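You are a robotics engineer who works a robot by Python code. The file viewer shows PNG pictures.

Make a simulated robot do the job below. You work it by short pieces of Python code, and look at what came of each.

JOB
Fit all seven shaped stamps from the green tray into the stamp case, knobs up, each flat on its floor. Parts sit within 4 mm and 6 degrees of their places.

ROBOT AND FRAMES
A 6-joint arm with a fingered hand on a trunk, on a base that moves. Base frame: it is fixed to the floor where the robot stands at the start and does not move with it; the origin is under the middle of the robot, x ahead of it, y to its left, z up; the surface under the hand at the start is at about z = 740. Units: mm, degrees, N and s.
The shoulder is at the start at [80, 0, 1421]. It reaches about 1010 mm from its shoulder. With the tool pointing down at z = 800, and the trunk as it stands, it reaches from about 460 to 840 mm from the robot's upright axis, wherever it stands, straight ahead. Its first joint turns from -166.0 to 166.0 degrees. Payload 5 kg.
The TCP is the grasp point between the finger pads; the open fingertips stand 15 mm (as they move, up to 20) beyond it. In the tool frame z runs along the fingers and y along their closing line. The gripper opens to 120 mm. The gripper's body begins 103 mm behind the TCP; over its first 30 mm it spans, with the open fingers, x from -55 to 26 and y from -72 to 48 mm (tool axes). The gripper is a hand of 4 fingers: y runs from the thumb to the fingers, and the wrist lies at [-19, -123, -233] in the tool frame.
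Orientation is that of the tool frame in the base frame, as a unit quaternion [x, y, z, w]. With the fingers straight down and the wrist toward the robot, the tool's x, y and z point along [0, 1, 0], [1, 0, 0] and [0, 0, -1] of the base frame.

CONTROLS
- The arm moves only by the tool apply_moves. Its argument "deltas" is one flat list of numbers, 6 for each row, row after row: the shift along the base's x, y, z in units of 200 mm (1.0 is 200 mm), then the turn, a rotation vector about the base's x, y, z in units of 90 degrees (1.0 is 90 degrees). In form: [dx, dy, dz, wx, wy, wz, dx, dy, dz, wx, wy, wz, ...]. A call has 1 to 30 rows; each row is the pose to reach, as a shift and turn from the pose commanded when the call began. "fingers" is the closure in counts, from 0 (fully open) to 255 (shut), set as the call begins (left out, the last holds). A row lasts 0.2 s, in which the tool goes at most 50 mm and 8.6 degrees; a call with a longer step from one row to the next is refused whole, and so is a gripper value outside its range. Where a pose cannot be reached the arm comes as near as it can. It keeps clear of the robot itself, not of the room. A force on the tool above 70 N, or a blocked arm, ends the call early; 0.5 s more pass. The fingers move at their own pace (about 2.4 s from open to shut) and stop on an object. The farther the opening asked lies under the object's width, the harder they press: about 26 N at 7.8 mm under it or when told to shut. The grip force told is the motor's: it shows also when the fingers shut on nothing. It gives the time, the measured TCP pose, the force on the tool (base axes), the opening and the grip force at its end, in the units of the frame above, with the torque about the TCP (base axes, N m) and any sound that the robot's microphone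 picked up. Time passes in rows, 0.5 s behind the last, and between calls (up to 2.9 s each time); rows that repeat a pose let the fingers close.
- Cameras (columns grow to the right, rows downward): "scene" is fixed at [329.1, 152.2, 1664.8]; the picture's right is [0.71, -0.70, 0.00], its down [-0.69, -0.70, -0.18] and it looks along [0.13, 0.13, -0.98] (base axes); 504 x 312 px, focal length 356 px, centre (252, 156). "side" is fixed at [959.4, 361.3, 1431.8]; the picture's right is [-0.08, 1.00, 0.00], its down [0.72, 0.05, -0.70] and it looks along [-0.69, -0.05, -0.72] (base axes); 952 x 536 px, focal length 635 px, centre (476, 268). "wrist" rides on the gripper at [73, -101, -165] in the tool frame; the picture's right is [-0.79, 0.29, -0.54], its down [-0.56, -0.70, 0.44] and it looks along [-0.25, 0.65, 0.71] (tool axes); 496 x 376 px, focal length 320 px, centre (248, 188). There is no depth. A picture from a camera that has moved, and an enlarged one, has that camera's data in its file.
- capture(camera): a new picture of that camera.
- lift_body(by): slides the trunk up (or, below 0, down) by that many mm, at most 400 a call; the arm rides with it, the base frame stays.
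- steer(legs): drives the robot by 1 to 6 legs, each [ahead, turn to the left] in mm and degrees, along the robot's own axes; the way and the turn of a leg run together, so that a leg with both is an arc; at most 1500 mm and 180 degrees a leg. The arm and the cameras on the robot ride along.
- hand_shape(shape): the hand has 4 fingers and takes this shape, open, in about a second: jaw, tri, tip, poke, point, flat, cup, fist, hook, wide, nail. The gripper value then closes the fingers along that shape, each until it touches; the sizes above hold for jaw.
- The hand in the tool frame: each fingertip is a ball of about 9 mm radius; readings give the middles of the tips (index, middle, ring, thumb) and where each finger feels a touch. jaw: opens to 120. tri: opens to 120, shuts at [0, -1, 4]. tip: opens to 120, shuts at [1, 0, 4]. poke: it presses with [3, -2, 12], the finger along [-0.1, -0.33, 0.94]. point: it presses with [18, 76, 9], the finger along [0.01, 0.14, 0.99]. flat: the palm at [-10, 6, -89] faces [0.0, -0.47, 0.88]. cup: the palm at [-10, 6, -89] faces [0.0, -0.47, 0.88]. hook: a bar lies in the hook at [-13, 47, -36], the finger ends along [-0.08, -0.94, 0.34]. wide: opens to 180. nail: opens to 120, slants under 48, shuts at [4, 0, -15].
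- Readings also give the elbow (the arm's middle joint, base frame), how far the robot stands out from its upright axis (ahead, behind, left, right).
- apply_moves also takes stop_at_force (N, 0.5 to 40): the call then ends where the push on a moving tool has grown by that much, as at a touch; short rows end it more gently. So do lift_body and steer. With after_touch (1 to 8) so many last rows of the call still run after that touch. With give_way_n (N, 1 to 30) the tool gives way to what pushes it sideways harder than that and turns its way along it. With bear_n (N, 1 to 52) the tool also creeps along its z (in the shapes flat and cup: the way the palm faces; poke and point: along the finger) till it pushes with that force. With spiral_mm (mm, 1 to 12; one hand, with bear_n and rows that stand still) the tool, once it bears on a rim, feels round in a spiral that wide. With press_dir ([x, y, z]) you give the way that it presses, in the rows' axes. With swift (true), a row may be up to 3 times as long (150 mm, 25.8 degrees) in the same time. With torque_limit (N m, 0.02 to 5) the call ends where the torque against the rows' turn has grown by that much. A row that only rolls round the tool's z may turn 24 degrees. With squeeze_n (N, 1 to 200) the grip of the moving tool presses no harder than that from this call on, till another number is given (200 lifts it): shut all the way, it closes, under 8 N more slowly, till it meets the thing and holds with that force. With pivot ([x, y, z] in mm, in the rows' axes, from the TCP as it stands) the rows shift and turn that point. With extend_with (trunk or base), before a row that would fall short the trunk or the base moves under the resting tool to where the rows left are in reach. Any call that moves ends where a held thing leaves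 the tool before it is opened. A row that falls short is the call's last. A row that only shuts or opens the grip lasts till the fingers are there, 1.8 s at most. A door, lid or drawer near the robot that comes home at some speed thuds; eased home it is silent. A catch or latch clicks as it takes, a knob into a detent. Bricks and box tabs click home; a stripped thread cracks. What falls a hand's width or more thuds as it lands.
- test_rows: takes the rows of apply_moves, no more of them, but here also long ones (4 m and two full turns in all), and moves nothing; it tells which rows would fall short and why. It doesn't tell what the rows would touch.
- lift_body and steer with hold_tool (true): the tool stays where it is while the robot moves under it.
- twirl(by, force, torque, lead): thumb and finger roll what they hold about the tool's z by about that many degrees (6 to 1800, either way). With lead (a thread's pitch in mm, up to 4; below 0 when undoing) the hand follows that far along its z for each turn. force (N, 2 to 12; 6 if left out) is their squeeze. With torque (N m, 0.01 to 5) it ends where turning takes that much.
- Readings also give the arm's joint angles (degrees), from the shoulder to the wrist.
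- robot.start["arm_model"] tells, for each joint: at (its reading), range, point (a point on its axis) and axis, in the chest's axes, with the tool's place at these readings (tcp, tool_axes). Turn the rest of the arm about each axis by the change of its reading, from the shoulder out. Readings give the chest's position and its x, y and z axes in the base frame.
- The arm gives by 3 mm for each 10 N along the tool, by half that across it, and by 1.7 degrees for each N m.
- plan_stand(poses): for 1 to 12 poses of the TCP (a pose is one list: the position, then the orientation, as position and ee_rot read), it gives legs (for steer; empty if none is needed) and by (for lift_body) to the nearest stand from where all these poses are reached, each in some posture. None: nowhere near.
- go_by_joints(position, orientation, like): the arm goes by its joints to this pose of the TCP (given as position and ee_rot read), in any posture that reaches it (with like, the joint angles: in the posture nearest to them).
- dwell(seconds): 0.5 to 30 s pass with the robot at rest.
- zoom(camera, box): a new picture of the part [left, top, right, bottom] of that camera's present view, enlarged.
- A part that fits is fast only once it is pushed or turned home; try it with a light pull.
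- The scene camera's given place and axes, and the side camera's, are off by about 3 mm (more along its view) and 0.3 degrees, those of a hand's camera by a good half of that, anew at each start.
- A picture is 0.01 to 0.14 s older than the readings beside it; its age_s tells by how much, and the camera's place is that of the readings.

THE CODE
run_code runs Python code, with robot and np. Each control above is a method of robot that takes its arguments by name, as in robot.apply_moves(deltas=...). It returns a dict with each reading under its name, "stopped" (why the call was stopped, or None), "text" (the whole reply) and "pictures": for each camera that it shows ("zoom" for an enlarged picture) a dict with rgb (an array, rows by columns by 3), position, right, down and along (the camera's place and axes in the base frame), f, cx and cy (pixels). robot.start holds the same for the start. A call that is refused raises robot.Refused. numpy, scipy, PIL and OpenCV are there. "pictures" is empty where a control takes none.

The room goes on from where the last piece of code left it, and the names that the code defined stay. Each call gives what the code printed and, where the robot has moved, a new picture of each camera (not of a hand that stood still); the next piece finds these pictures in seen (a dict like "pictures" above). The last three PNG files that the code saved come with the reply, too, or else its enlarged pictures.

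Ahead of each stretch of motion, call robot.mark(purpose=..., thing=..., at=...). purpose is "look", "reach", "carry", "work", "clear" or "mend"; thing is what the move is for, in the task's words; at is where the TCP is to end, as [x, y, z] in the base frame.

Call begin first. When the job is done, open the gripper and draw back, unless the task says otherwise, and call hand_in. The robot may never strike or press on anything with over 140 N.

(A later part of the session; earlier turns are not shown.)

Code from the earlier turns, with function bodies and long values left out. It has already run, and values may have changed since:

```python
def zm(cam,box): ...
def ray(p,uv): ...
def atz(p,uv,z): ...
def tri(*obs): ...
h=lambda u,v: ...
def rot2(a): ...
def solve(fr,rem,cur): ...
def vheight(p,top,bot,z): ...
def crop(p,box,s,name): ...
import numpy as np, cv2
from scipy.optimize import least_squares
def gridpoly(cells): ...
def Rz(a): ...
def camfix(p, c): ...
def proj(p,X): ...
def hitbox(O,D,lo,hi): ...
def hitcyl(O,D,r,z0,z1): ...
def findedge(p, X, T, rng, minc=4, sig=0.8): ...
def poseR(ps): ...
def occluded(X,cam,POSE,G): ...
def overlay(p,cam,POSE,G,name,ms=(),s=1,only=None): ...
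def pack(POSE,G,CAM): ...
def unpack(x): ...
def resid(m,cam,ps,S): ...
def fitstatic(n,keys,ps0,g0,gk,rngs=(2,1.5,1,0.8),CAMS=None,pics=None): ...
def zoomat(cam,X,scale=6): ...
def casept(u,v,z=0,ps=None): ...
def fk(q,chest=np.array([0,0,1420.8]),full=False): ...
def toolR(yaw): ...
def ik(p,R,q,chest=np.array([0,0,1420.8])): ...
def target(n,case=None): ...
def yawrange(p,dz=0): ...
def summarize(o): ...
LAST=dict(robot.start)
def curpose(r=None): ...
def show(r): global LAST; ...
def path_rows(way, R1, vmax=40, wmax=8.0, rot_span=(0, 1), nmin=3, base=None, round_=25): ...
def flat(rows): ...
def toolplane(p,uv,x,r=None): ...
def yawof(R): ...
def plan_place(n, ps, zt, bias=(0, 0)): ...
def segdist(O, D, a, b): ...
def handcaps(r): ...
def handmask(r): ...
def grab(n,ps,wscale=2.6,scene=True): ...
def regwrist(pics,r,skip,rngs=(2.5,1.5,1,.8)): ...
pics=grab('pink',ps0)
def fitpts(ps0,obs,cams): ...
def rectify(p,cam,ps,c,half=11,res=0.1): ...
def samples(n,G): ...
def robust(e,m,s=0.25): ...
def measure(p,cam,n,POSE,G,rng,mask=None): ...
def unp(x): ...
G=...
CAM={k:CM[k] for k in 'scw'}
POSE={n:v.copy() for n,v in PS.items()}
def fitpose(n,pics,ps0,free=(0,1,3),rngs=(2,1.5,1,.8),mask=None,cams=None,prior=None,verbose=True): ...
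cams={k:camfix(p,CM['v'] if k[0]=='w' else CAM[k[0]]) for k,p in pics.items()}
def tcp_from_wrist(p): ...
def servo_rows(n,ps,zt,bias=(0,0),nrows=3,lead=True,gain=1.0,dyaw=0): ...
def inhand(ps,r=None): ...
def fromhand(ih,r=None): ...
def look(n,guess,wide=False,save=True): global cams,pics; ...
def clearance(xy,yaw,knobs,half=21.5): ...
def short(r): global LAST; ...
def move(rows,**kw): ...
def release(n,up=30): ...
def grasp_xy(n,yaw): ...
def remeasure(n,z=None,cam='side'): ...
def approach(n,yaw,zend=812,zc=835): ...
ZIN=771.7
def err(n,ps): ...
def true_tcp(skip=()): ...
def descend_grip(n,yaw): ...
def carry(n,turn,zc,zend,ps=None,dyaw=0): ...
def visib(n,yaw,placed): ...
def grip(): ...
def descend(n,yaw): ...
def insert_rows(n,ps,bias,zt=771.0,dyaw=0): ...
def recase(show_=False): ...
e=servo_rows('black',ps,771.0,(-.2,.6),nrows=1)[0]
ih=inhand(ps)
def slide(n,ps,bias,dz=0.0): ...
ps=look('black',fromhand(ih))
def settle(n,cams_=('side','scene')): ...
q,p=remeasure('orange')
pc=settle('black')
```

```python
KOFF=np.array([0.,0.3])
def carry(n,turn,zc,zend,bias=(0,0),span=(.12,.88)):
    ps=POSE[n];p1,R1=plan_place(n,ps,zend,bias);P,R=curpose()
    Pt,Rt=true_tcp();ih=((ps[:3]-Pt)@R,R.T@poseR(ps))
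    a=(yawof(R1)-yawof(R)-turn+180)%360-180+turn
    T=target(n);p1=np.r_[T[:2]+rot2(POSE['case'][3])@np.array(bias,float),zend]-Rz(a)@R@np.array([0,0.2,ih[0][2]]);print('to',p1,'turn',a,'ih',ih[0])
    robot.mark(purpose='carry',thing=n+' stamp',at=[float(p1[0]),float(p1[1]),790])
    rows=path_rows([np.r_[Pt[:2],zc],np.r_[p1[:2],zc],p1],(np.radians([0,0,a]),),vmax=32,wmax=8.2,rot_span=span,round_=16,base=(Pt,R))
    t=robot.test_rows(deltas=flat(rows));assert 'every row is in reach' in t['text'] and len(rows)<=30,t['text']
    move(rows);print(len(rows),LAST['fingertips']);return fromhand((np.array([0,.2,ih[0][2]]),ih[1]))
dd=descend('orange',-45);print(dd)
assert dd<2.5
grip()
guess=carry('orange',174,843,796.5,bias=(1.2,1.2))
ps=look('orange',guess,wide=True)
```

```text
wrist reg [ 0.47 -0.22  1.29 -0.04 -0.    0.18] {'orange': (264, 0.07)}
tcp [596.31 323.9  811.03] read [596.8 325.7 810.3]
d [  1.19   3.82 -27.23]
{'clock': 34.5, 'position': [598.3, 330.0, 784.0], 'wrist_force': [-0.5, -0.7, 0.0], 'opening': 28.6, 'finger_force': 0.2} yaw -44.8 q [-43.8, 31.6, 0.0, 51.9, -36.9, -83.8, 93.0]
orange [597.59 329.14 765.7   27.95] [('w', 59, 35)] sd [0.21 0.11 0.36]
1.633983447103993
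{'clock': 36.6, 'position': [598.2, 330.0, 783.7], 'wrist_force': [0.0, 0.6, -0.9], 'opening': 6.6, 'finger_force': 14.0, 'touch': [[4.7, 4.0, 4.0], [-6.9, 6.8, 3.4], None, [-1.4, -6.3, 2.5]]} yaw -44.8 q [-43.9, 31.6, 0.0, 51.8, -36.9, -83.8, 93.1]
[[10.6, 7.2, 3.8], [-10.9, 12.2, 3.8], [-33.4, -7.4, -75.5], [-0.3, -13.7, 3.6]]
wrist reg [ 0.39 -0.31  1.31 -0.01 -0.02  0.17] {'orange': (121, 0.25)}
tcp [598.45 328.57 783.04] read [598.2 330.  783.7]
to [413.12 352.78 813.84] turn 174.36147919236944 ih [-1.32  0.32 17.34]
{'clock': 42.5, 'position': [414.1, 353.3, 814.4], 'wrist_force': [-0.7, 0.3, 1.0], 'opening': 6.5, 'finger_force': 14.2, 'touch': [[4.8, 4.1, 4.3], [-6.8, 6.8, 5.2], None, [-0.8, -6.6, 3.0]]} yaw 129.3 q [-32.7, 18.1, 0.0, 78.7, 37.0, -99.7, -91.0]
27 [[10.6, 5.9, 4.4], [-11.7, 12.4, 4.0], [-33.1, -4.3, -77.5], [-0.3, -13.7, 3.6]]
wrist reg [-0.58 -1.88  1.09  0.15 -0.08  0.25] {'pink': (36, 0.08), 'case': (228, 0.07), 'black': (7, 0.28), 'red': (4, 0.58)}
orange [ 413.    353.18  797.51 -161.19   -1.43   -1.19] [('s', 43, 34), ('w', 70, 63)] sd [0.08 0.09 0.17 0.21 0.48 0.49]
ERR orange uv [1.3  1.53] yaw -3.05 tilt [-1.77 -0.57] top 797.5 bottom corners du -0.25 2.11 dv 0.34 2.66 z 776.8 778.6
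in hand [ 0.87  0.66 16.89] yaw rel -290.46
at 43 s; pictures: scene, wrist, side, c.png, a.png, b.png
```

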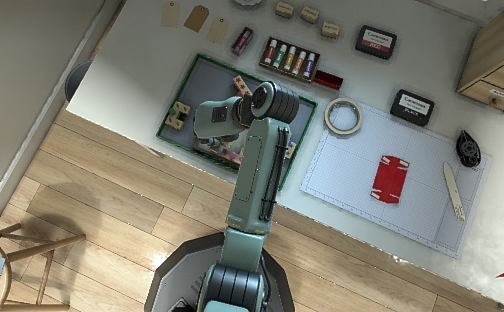

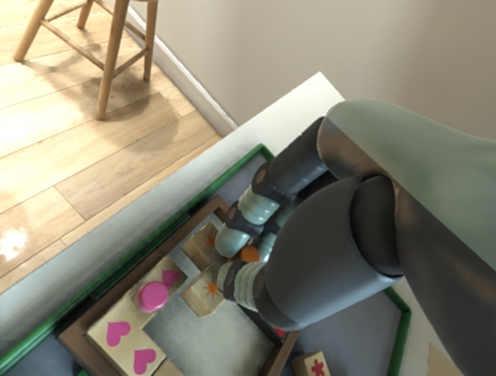

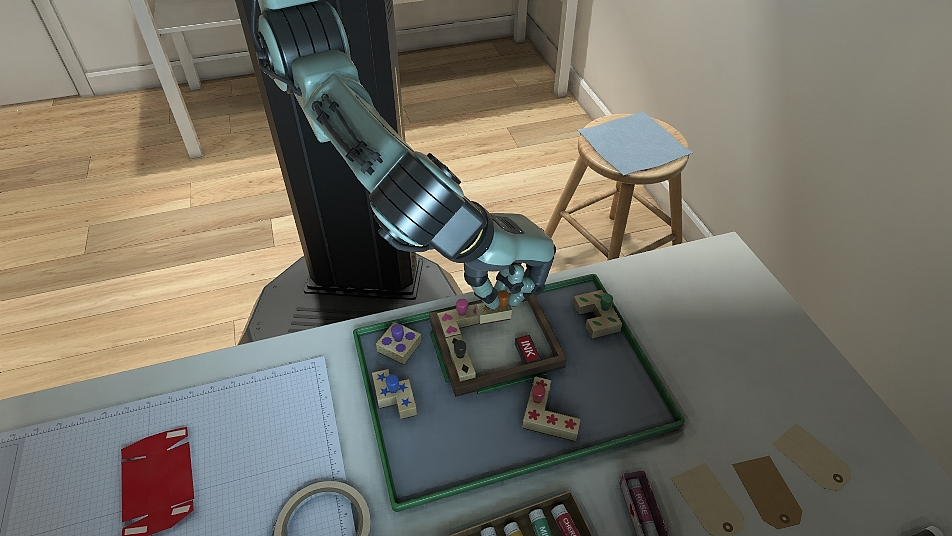

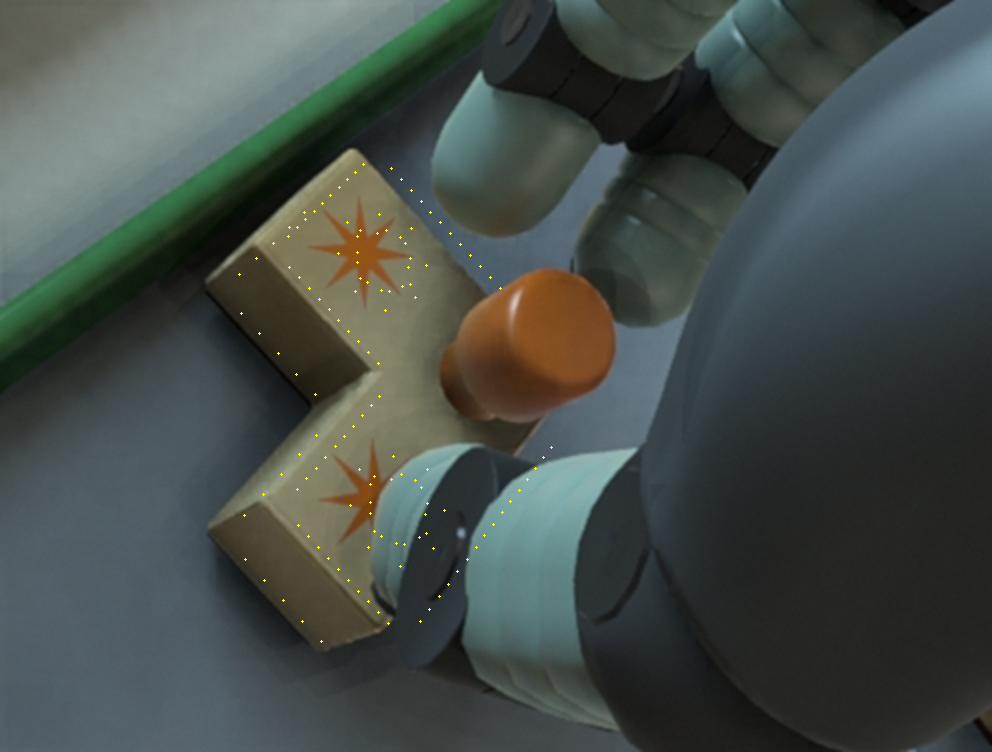

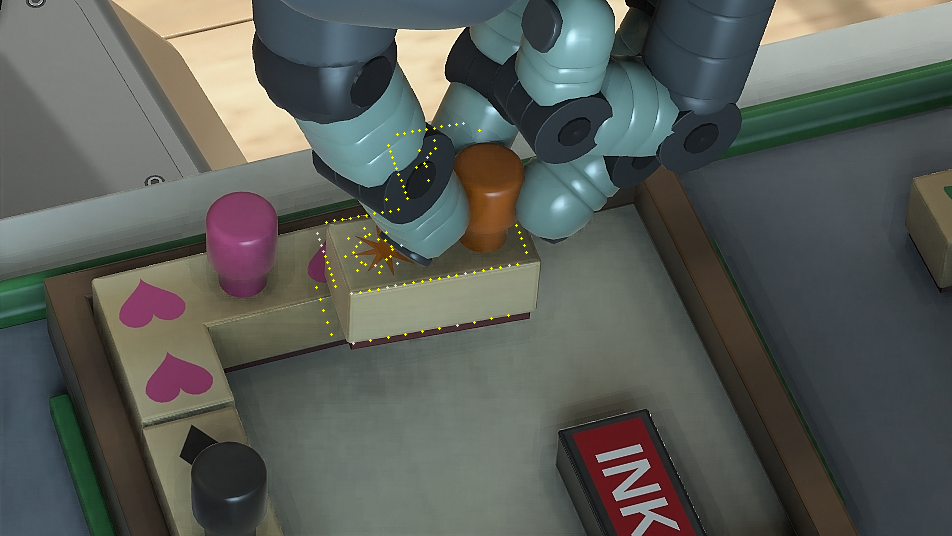

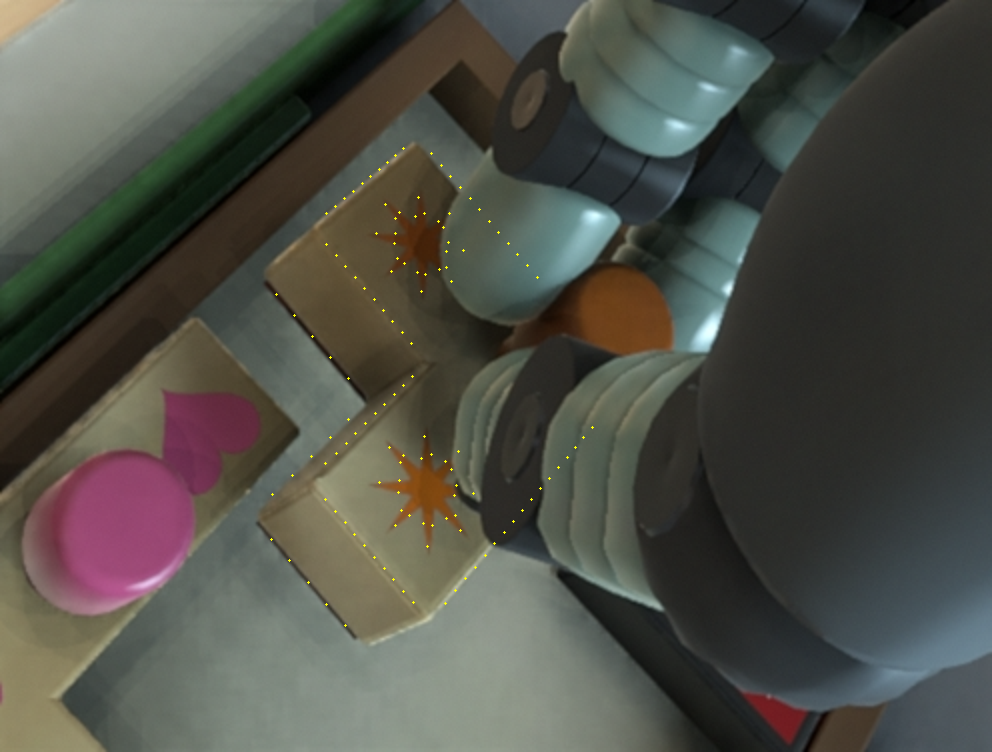

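```python
cw=regwrist(pics,LAST,['orange'],rngs=(4,3,2,1.2,.8))
overlay(pics['w4'],camfix(pics['w4'],cw),POSE,G,'b.png',s=2)
overlay(pics['w3'],camfix(pics['w3'],cw),POSE,G,'c.png',s=2)
q,q2,pc=recase()
for n in('pink','black'):settle(n,('side',))
overlay(pics['s2'],cams['s2'],POSE,G,'a.png',s=2)
```

```text
wrist reg [ 0.4  -2.83  2.77  0.21 -0.03  0.2 ] {'pink': (127, 0.08), 'case': (238, 0.07), 'black': (11, 0.07), 'red': (26, 0.12)}
case [436.79 349.18 765.    21.96] [('s0', 98, 65), ('s1', 110, 84), ('s2', 168, 118), ('s3', 201, 112)] sd [0.03 0.02 0.03]
ink [455.3  392.21 764.87  21.82] [('s', 60, 60)] sd [0.09 0.06 0.32]
case change uv [-0.1  -0.05] 0.10455826159497761 ink [-0. -0.]
pink [407.63 302.25 771.45  21.75   0.13  -0.18] [('s', 127, 121)] sd [0.71 0.12 0.86 0.21 0.37 0.22]
ERR pink uv [-0.64  0.26] yaw -0.11 tilt [ 0.06 -0.22] top 771.4 bottom corners du -0.63 -0.5 dv 0.22 0.3 z 751.4 751.6
ERR pink uv [-0.44  0.22] yaw -0.13 tilt [0. 0.] top 771.7 bottom corners du -0.52 -0.37 dv 0.15 0.25 z 751.7 751.7
black [477.54 306.03 771.72  21.72   0.04  -0.31] [('s', 102, 96)] sd [0.69 0.09 0.94 0.12 0.85 0.41]
ERR black uv [-0.35 -0.27] yaw -0.14 tilt [-0.08 -0.3 ] top 771.7 bottom corners du -0.27 -0.22 dv -0.37 -0.21 z 751.5 751.9
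ERR black uv [-0.33 -0.26] yaw -0.09 tilt [0. 0.] top 771.7 bottom corners du -0.35 -0.32 dv -0.32 -0.21 z 751.7 751.7
at 43 s; pictures: b.png, c.png, a.png
```

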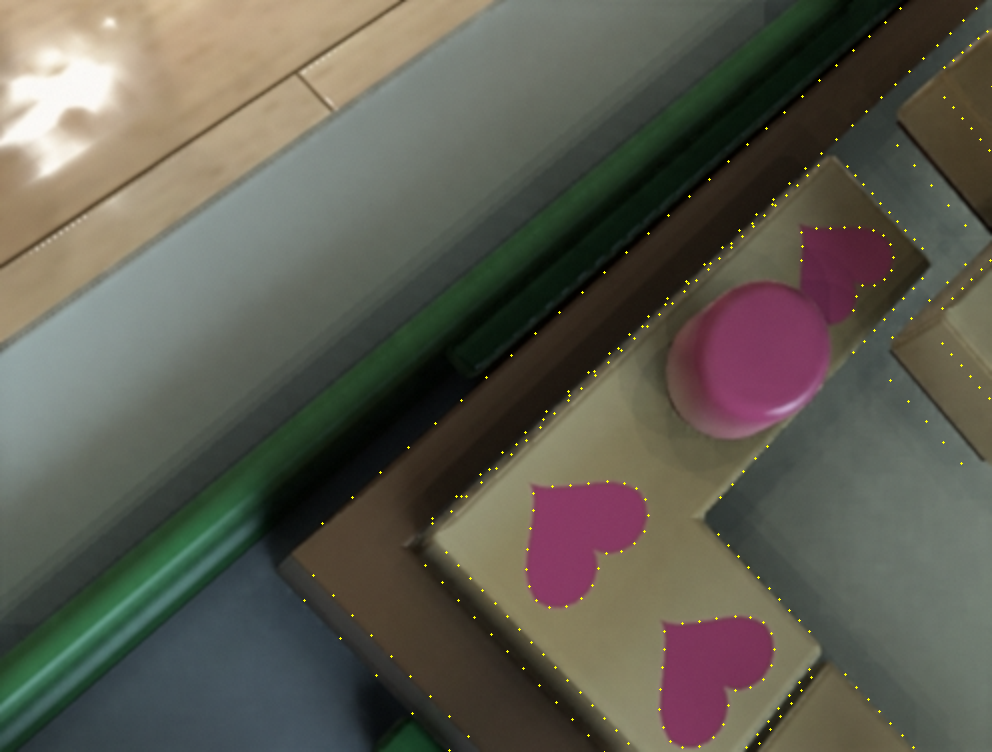

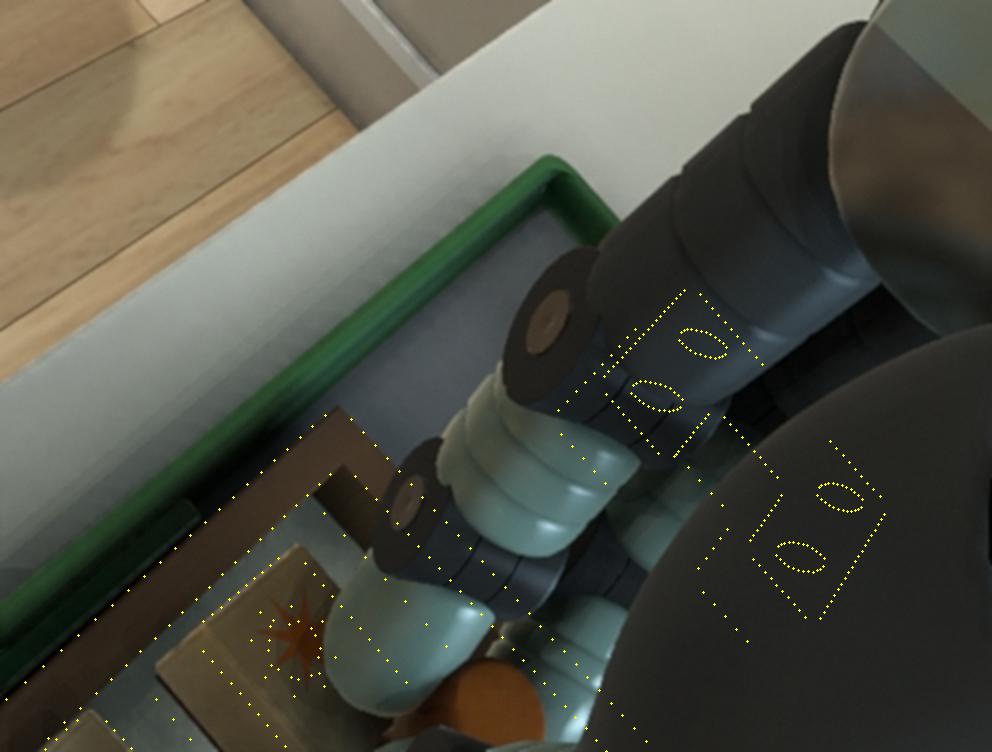

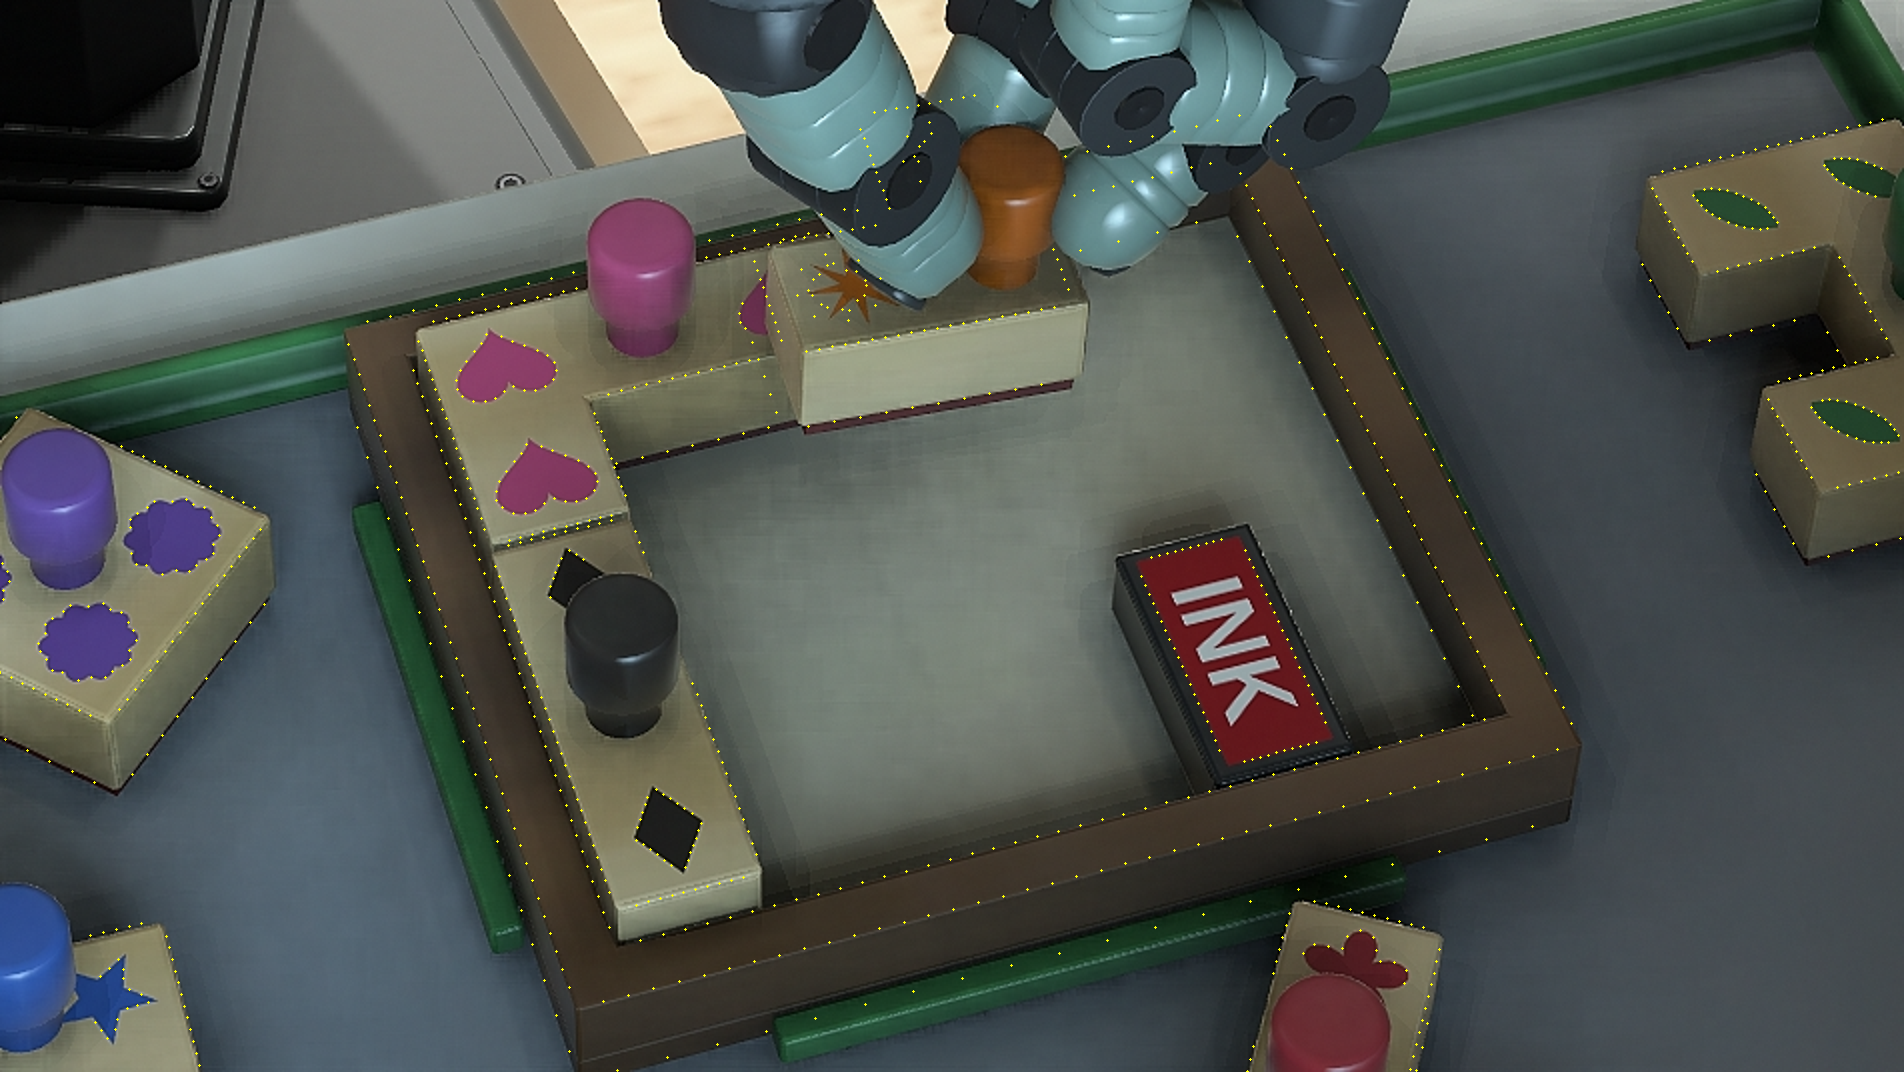

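```python
POSE['case']=np.array([436.83,349.22,765.,21.9])
def regwrist(pics,r,skip,rngs=None,c0=None):
    mask=handmask(r);keys=[k for k in pics if k[0]=='w'];stat=[n for n in POSE if n not in skip]
    SS={n:samples(n,G) for n in stat};c=CAM['w'].copy() if c0 is None else c0.copy()
    for rng in(4.5,3.5,2.5,1.8,1.2,.8):
        ms=[(k,measure(pics[k],camfix(pics[k],c),n,POSE,G,rng,mask)) for k in keys for n in stat]
        ms=[(k,m) for k,m in ms if len(m['i'])>3]
        def f(x):
            cams={k:camfix(pics[k],x) for k in keys}
            return np.concatenate([robust(resid(m,cams[k],POSE[m['n']],SS[m['n']]),m,max(.25,rng/3))*.5 for k,m in ms]+[(x-CAM['w'])/[1.3,1.3,1.3,.2,.2,.2]])
        c=least_squares(f,c,max_nfev=15).x
    st={}
    for k,m in ms: st.setdefault(m['n'],[]).extend(abs(resid(m,camfix(pics[k],c),POSE[m['n']],SS[m['n']])))
    print('wrist reg',c,{n:(len(v),round(float(np.median(v)),2)) for n,v in st.items()})
    return c
ps=look('orange',ps,wide=True)
```

```text
wrist reg [ 0.57 -3.25  2.87  0.12 -0.1   0.17] {'pink': (127, 0.07), 'case': (237, 0.07), 'black': (11, 0.08), 'red': (26, 0.13)}
orange [ 411.98  355.54  797.18 -161.09   -1.47   -1.17] [('s', 52, 48), ('w', 63, 54)] sd [0.07 0.07 0.16 0.2  0.43 0.47]
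ERR orange uv [1.3  4.13] yaw -2.99 tilt [-1.81 -0.54] top 797.2 bottom corners du -0.22 2.08 dv 2.94 5.21 z 776.5 778.3
in hand [ 0.17  3.13 17.22] yaw rel -290.35
at 43 s; pictures: a.png, b.png
```

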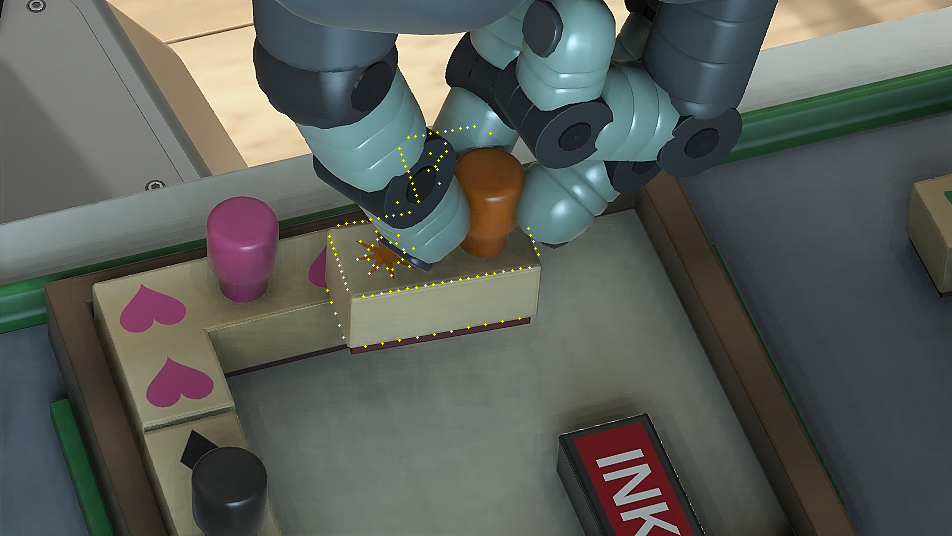

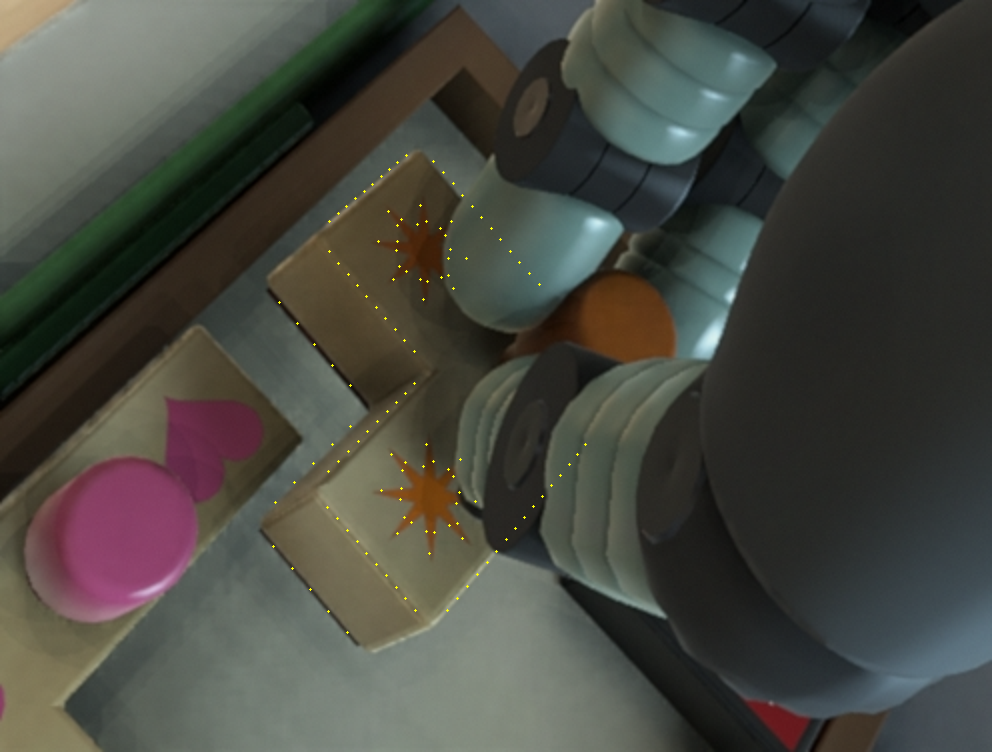

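```python
def lower(n,ps,bias,zt,first=.06,**kw):
    e=servo_rows(n,ps,zt,bias,nrows=1)[0]
    return move([np.r_[e[:2]*fl,e[2]*f,e[3:]*fl] for fl,f in((.7,first/2),(1,first),(1,.25),(1,.45),(1,.68),(1,.88),(1,1))],stop_at_force=2.5,**kw)
ih=inhand(ps)
lower('orange',ps,(.9,1.4),773.0)
ps=look('orange',fromhand(ih),wide=True)
```

```text
shift [  1.14  -2.99 -24.29] turn [1.44 1.21 2.99]
{'clock': 44.3, 'position': [413.8, 350.6, 789.9], 'wrist_force': [0.2, -0.1, -0.4], 'opening': 6.5, 'finger_force': 13.8, 'touch': [[4.9, 4.5, 3.9], [-7.4, 7.1, 5.5], None, [-1.0, -7.1, 3.1]]} yaw 132.5 q [-31.7, 19.4, 0.0, 72.1, 38.2, -97.9, -97.5]
wrist reg [-0.92 -1.21  2.04  0.09 -0.05  0.2 ] {'pink': (282, 0.07), 'case': (136, 0.15), 'black': (25, 0.08), 'red': (23, 0.07)}
orange [ 413.94  353.5   773.25 -158.12    0.26   -0.28] [('s', 55, 49), ('w', 52, 49)] sd [0.08 0.08 0.18 0.21 0.48 0.45]
ERR orange uv [2.36 1.5 ] yaw -0.02 tilt [ 0.13 -0.35] top 773.2 bottom corners du 2.47 2.48 dv 1.55 1.56 z 753.0 753.3
in hand [-2.06  1.58 16.7 ] yaw rel -290.57
at 44 s; pictures: scene, wrist, side, a.png, b.png
```

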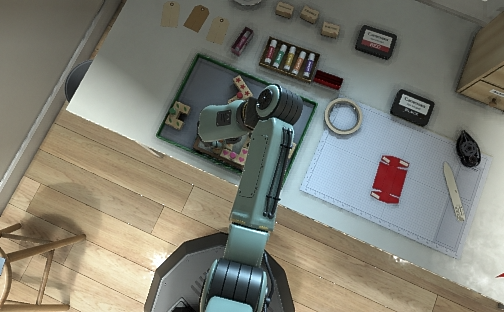

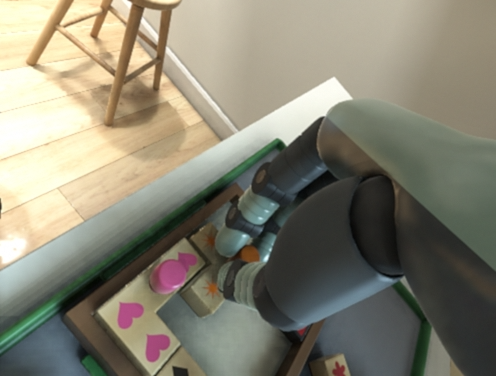

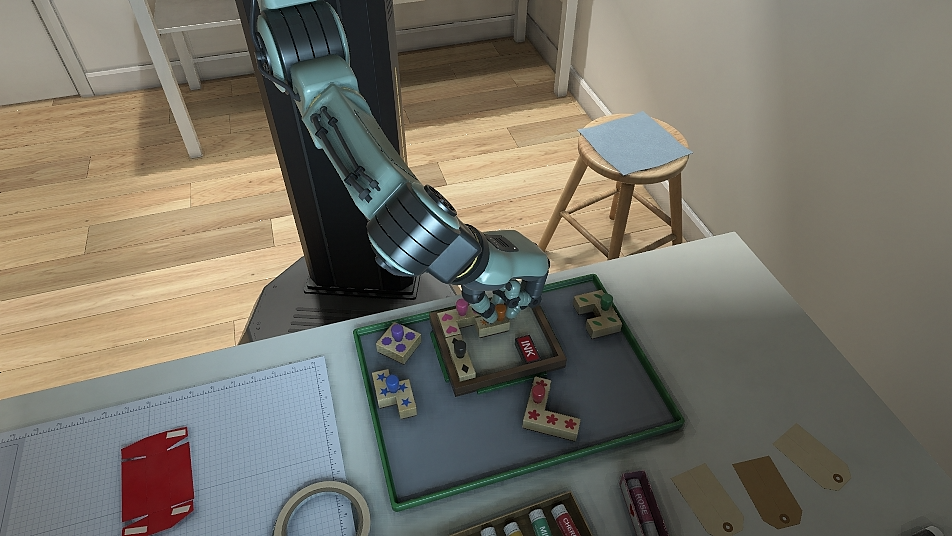

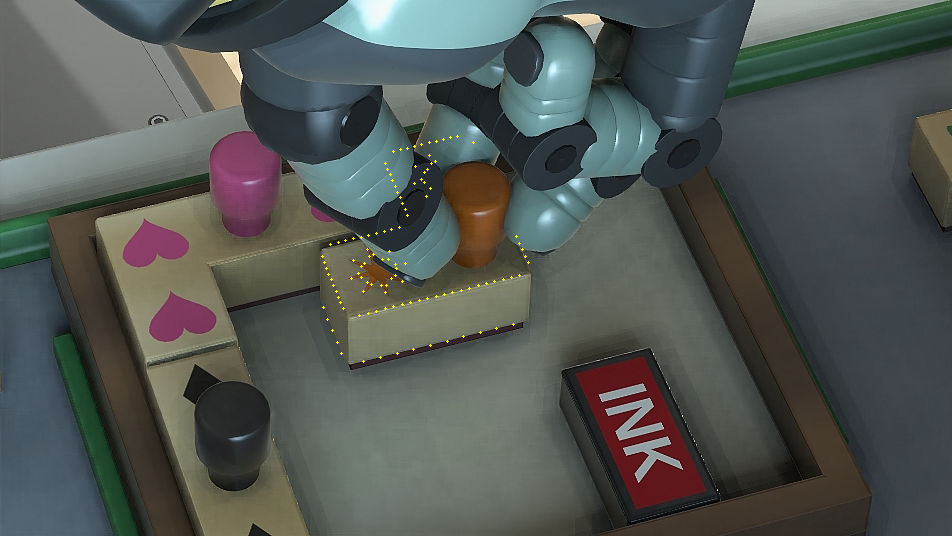

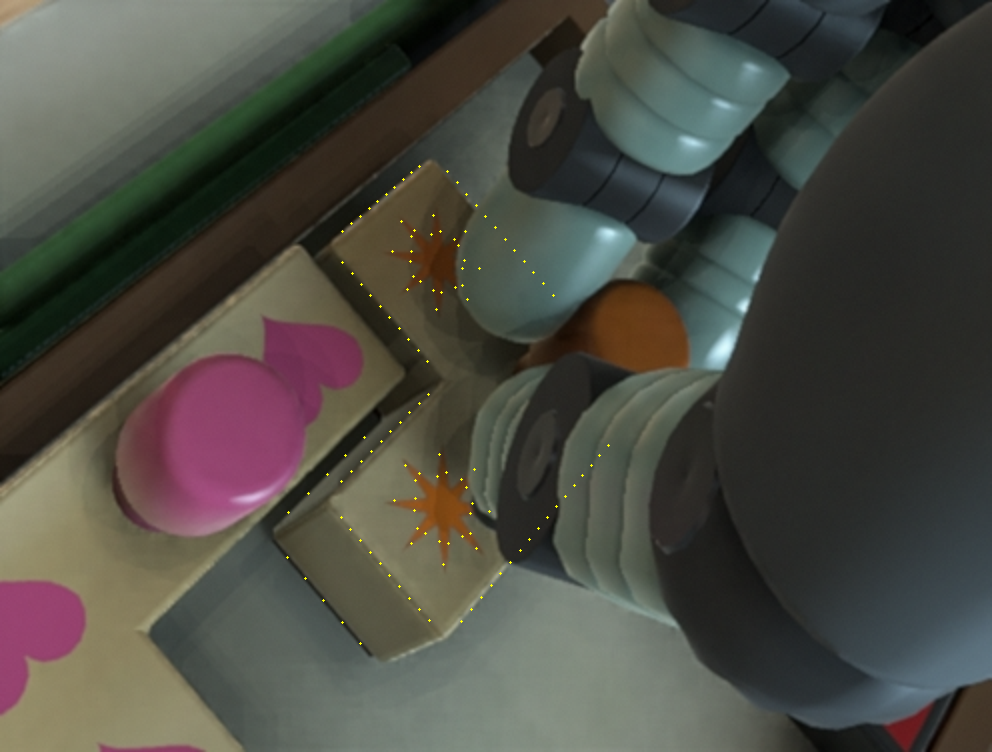

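```python
def seat(n,ps,bias,zt=771.2):
    e=servo_rows(n,ps,zt,bias,nrows=1)[0]
    return move([np.r_[e[:2],e[2]*.2,e[3:]],e],stop_at_force=3)
ih=inhand(ps)
seat('orange',ps,(-.45,.1))
ps=look('orange',fromhand(ih),wide=True)
```

```text
shift [-2.   -2.28 -2.04] turn [-0.26  0.28  0.02]
{'clock': 45.0, 'position': [412.1, 349.2, 787.7], 'wrist_force': [-0.2, 0.1, 0.8], 'opening': 7.0, 'finger_force': 14.2, 'touch': [[4.8, 3.2, 4.0], [-7.9, 7.5, 4.4], None, [-0.7, -5.6, 2.2]]} yaw 132.4 q [-31.7, 19.3, 0.0, 72.0, 38.1, -98.1, -97.4]
wrist reg [ 0.84 -0.7   2.33  0.23 -0.2   0.3 ] {'pink': (265, 0.1), 'case': (132, 0.13), 'black': (19, 0.19), 'red': (21, 0.06)}
orange [ 411.97  351.69  772.33 -160.19   -0.46   -0.16] [('s', 53, 45), ('w', 54, 52)] sd [0.08 0.08 0.18 0.21 0.47 0.45]
ERR orange uv [-0.14  0.57] yaw -2.09 tilt [-0.49  0.03] top 772.3 bottom corners du -1.34 0.26 dv 0.01 1.59 z 752.2 752.6
in hand [-1.73  1.51 15.4 ] yaw rel -292.63
at 45 s; pictures: scene, wrist, side, a.png, b.png
```

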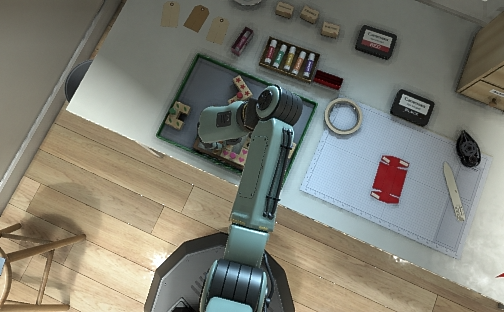

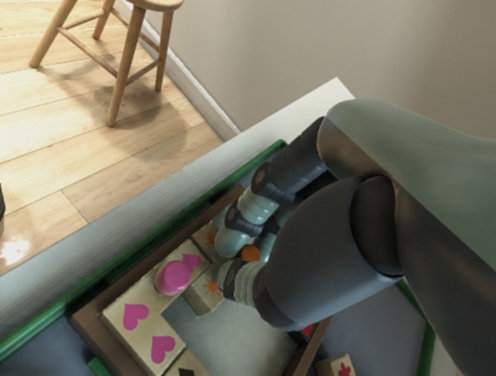

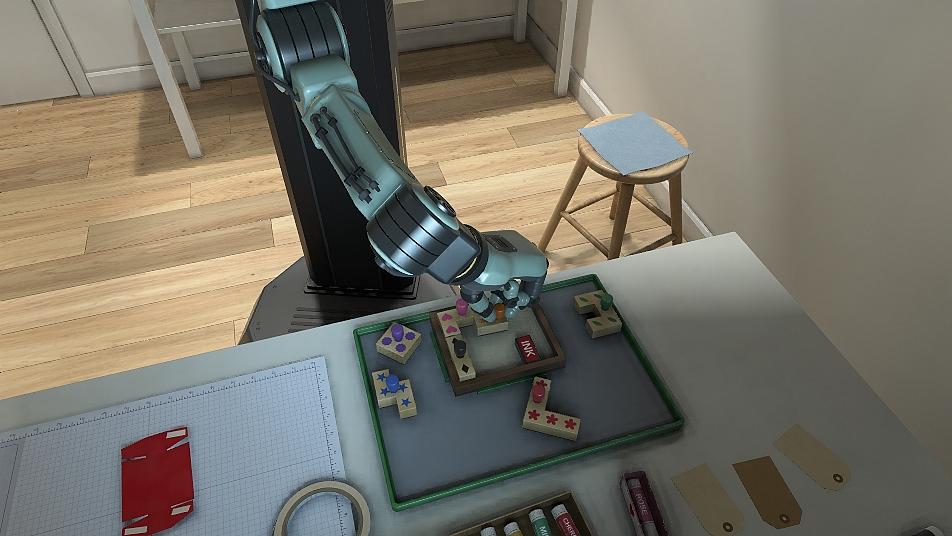

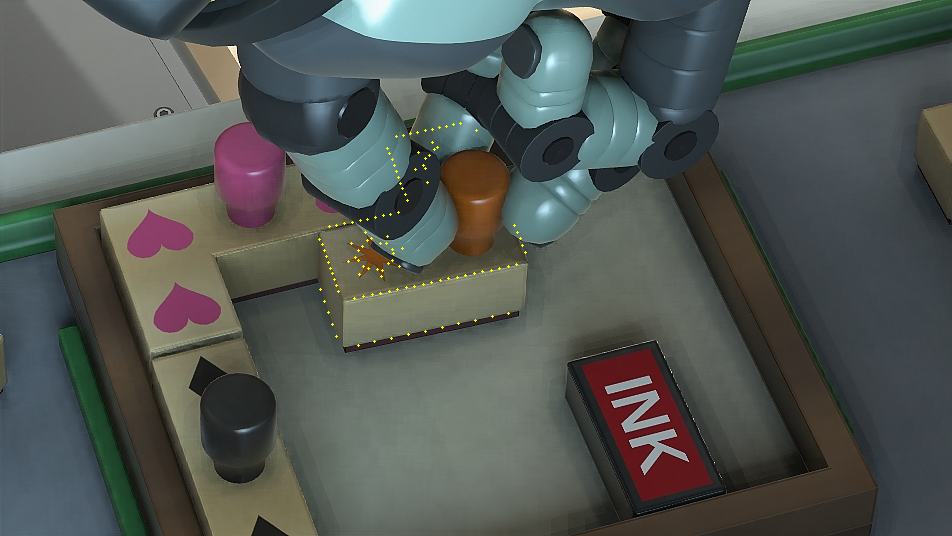

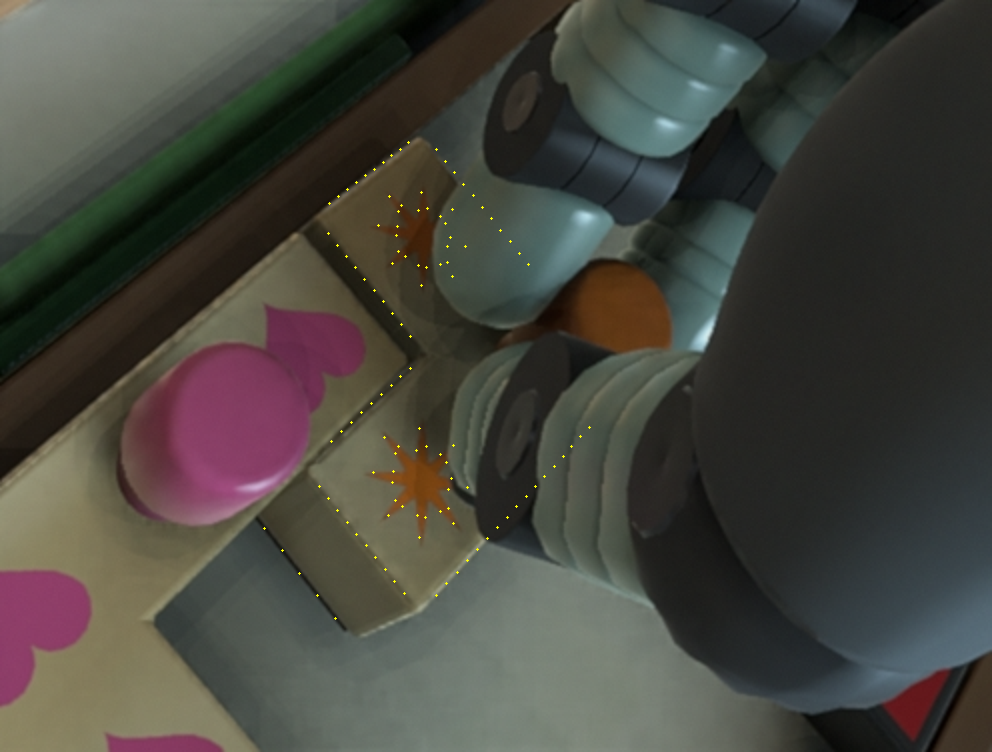

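```python
print(LAST['fingertips'])
ih=inhand(ps)
e=servo_rows('orange',ps,771.5,(-.35,.15),nrows=1)[0];e[3:5]=0
move([e],stop_at_force=3);print(LAST['fingertips'])
ps=look('orange',fromhand(ih),wide=True)
```

```text
[[11.7, 4.6, 3.6], [-11.7, 12.4, 4.0], [-33.1, -4.3, -77.5], [0.4, -13.2, 3.1]]
shift [ 0.1  -0.58 -0.86] turn [0.46 0.17 2.09]
{'clock': 45.5, 'position': [412.2, 349.0, 787.4], 'wrist_force': [-0.2, -0.7, 2.8], 'opening': 7.0, 'finger_force': 14.3, 'touch': [[5.2, 3.1, 3.8], [-8.4, 6.5, 3.8], None, [-0.4, -5.9, 3.3]]} yaw 134.3 q [-31.8, 19.9, 0.0, 71.0, 37.9, -98.8, -99.1]
[[11.7, 4.6, 3.6], [-11.7, 12.4, 4.0], [-33.1, -4.3, -77.5], [0.7, -13.4, 1.2]]
wrist reg [-0.2  -0.41  2.75  0.23 -0.24  0.44] {'pink': (270, 0.1), 'case': (133, 0.14), 'black': (23, 0.16), 'red': (13, 0.08)}
orange [ 411.82  351.55  772.17 -159.67   -0.15    0.08] [('s', 55, 49), ('w', 54, 49)] sd [0.08 0.08 0.18 0.21 0.47 0.46]
ERR orange uv [-0.33  0.49] yaw -1.57 tilt [-0.11  0.13] top 772.2 bottom corners du -1.28 -0.08 dv 0.16 1.35 z 752.1 752.3
in hand [-1.61  1.69 15.27] yaw rel -293.97
at 46 s; pictures: scene, wrist, side, a.png, b.png
```

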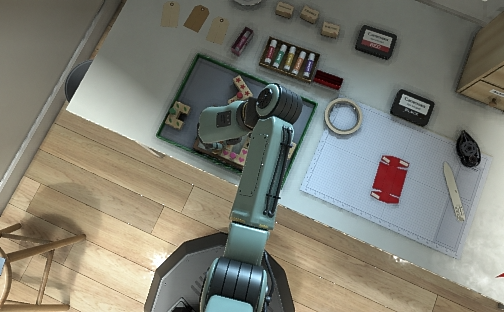

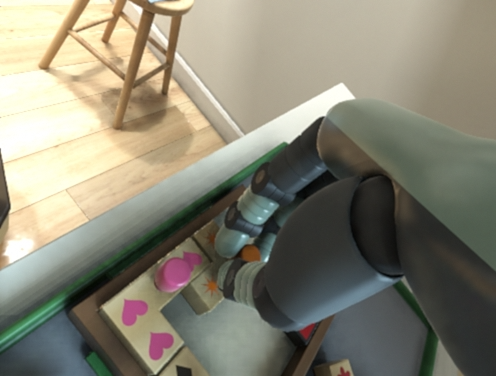

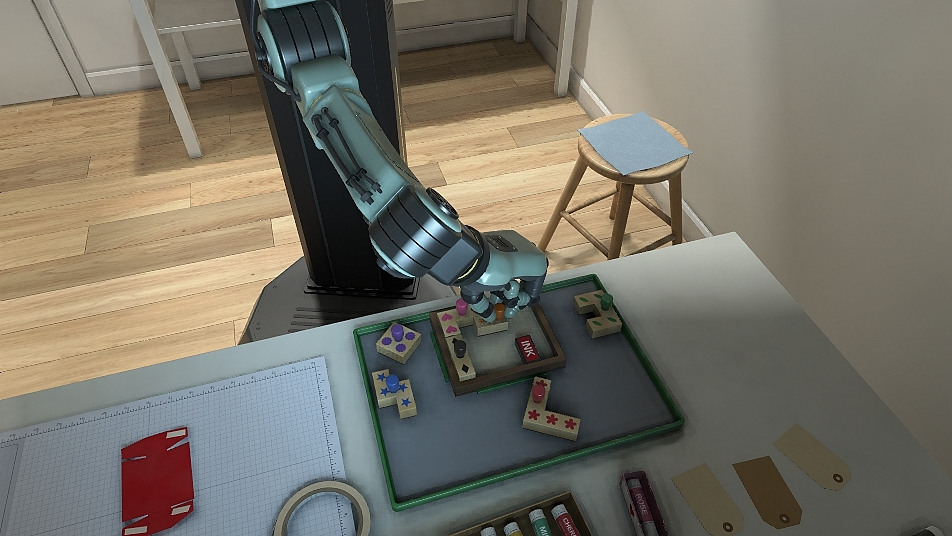

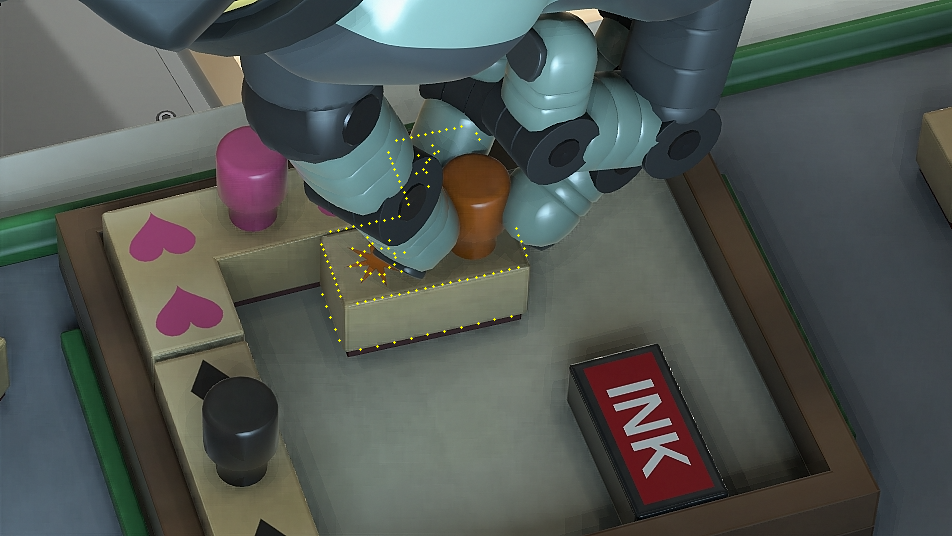

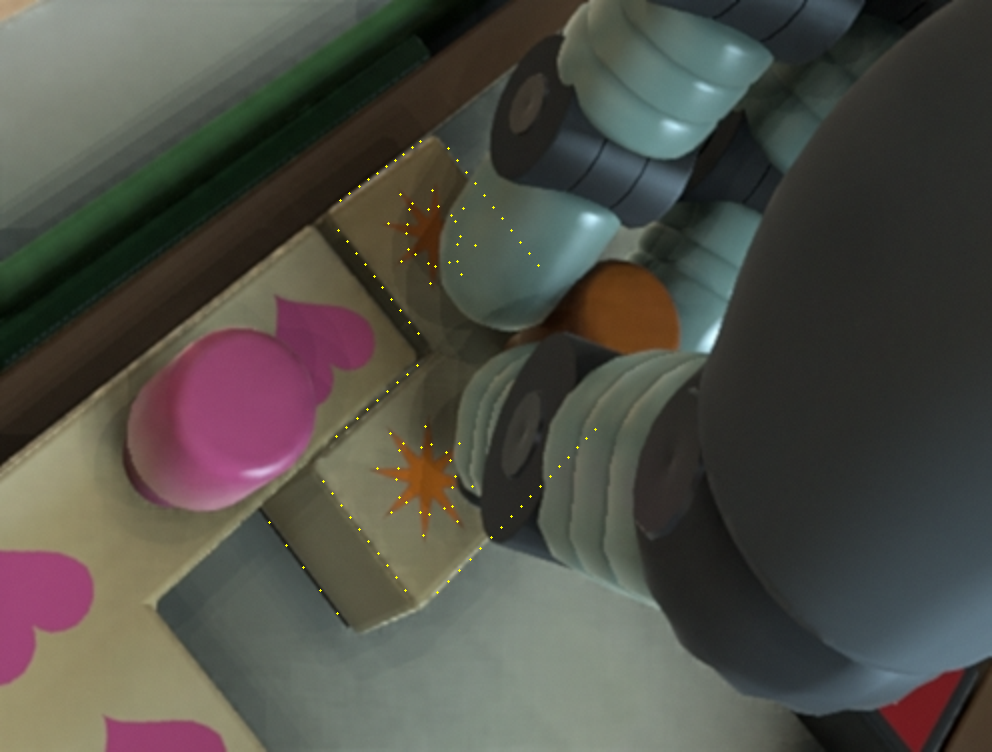

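```python
ih=inhand(ps)
d=rot2(POSE['case'][3])@np.array([0.05,-.35])
move([[d[0]/200,d[1]/200,1.3/200,0,0,.3/90]]);print(LAST['fingertips'])
ps=look('orange',fromhand(ih),wide=True)
```

```text
{'clock': 46.2, 'position': [413.2, 348.7, 788.4], 'wrist_force': [0.2, 0.6, 0.4], 'opening': 6.9, 'finger_force': 14.2, 'touch': [[5.1, 3.0, 3.4], [-7.9, 6.9, 4.0], None, [-1.3, -6.6, 3.1]]} yaw 134.7 q [-31.7, 20.0, 0.0, 70.9, 37.8, -99.1, -99.5]
[[11.7, 4.6, 3.6], [-11.7, 12.4, 4.0], [-33.1, -4.3, -77.5], [0.7, -13.4, 1.2]]
wrist reg [-0.28 -1.3   2.18  0.31 -0.28  0.39] {'pink': (270, 0.09), 'case': (133, 0.17), 'black': (25, 0.15), 'red': (10, 0.08)}
orange [ 411.97  350.95  772.33 -159.33   -0.19    0.23] [('s', 55, 53), ('w', 58, 53)] sd [0.08 0.08 0.18 0.21 0.48 0.45]
ERR orange uv [-0.42 -0.12] yaw -1.23 tilt [-0.09  0.29] top 772.3 bottom corners du -1.22 -0.29 dv -0.38 0.55 z 752.3 752.5
in hand [-0.81  2.04 16.12] yaw rel -293.99
at 46 s; pictures: scene, wrist, side, a.png, b.png
```

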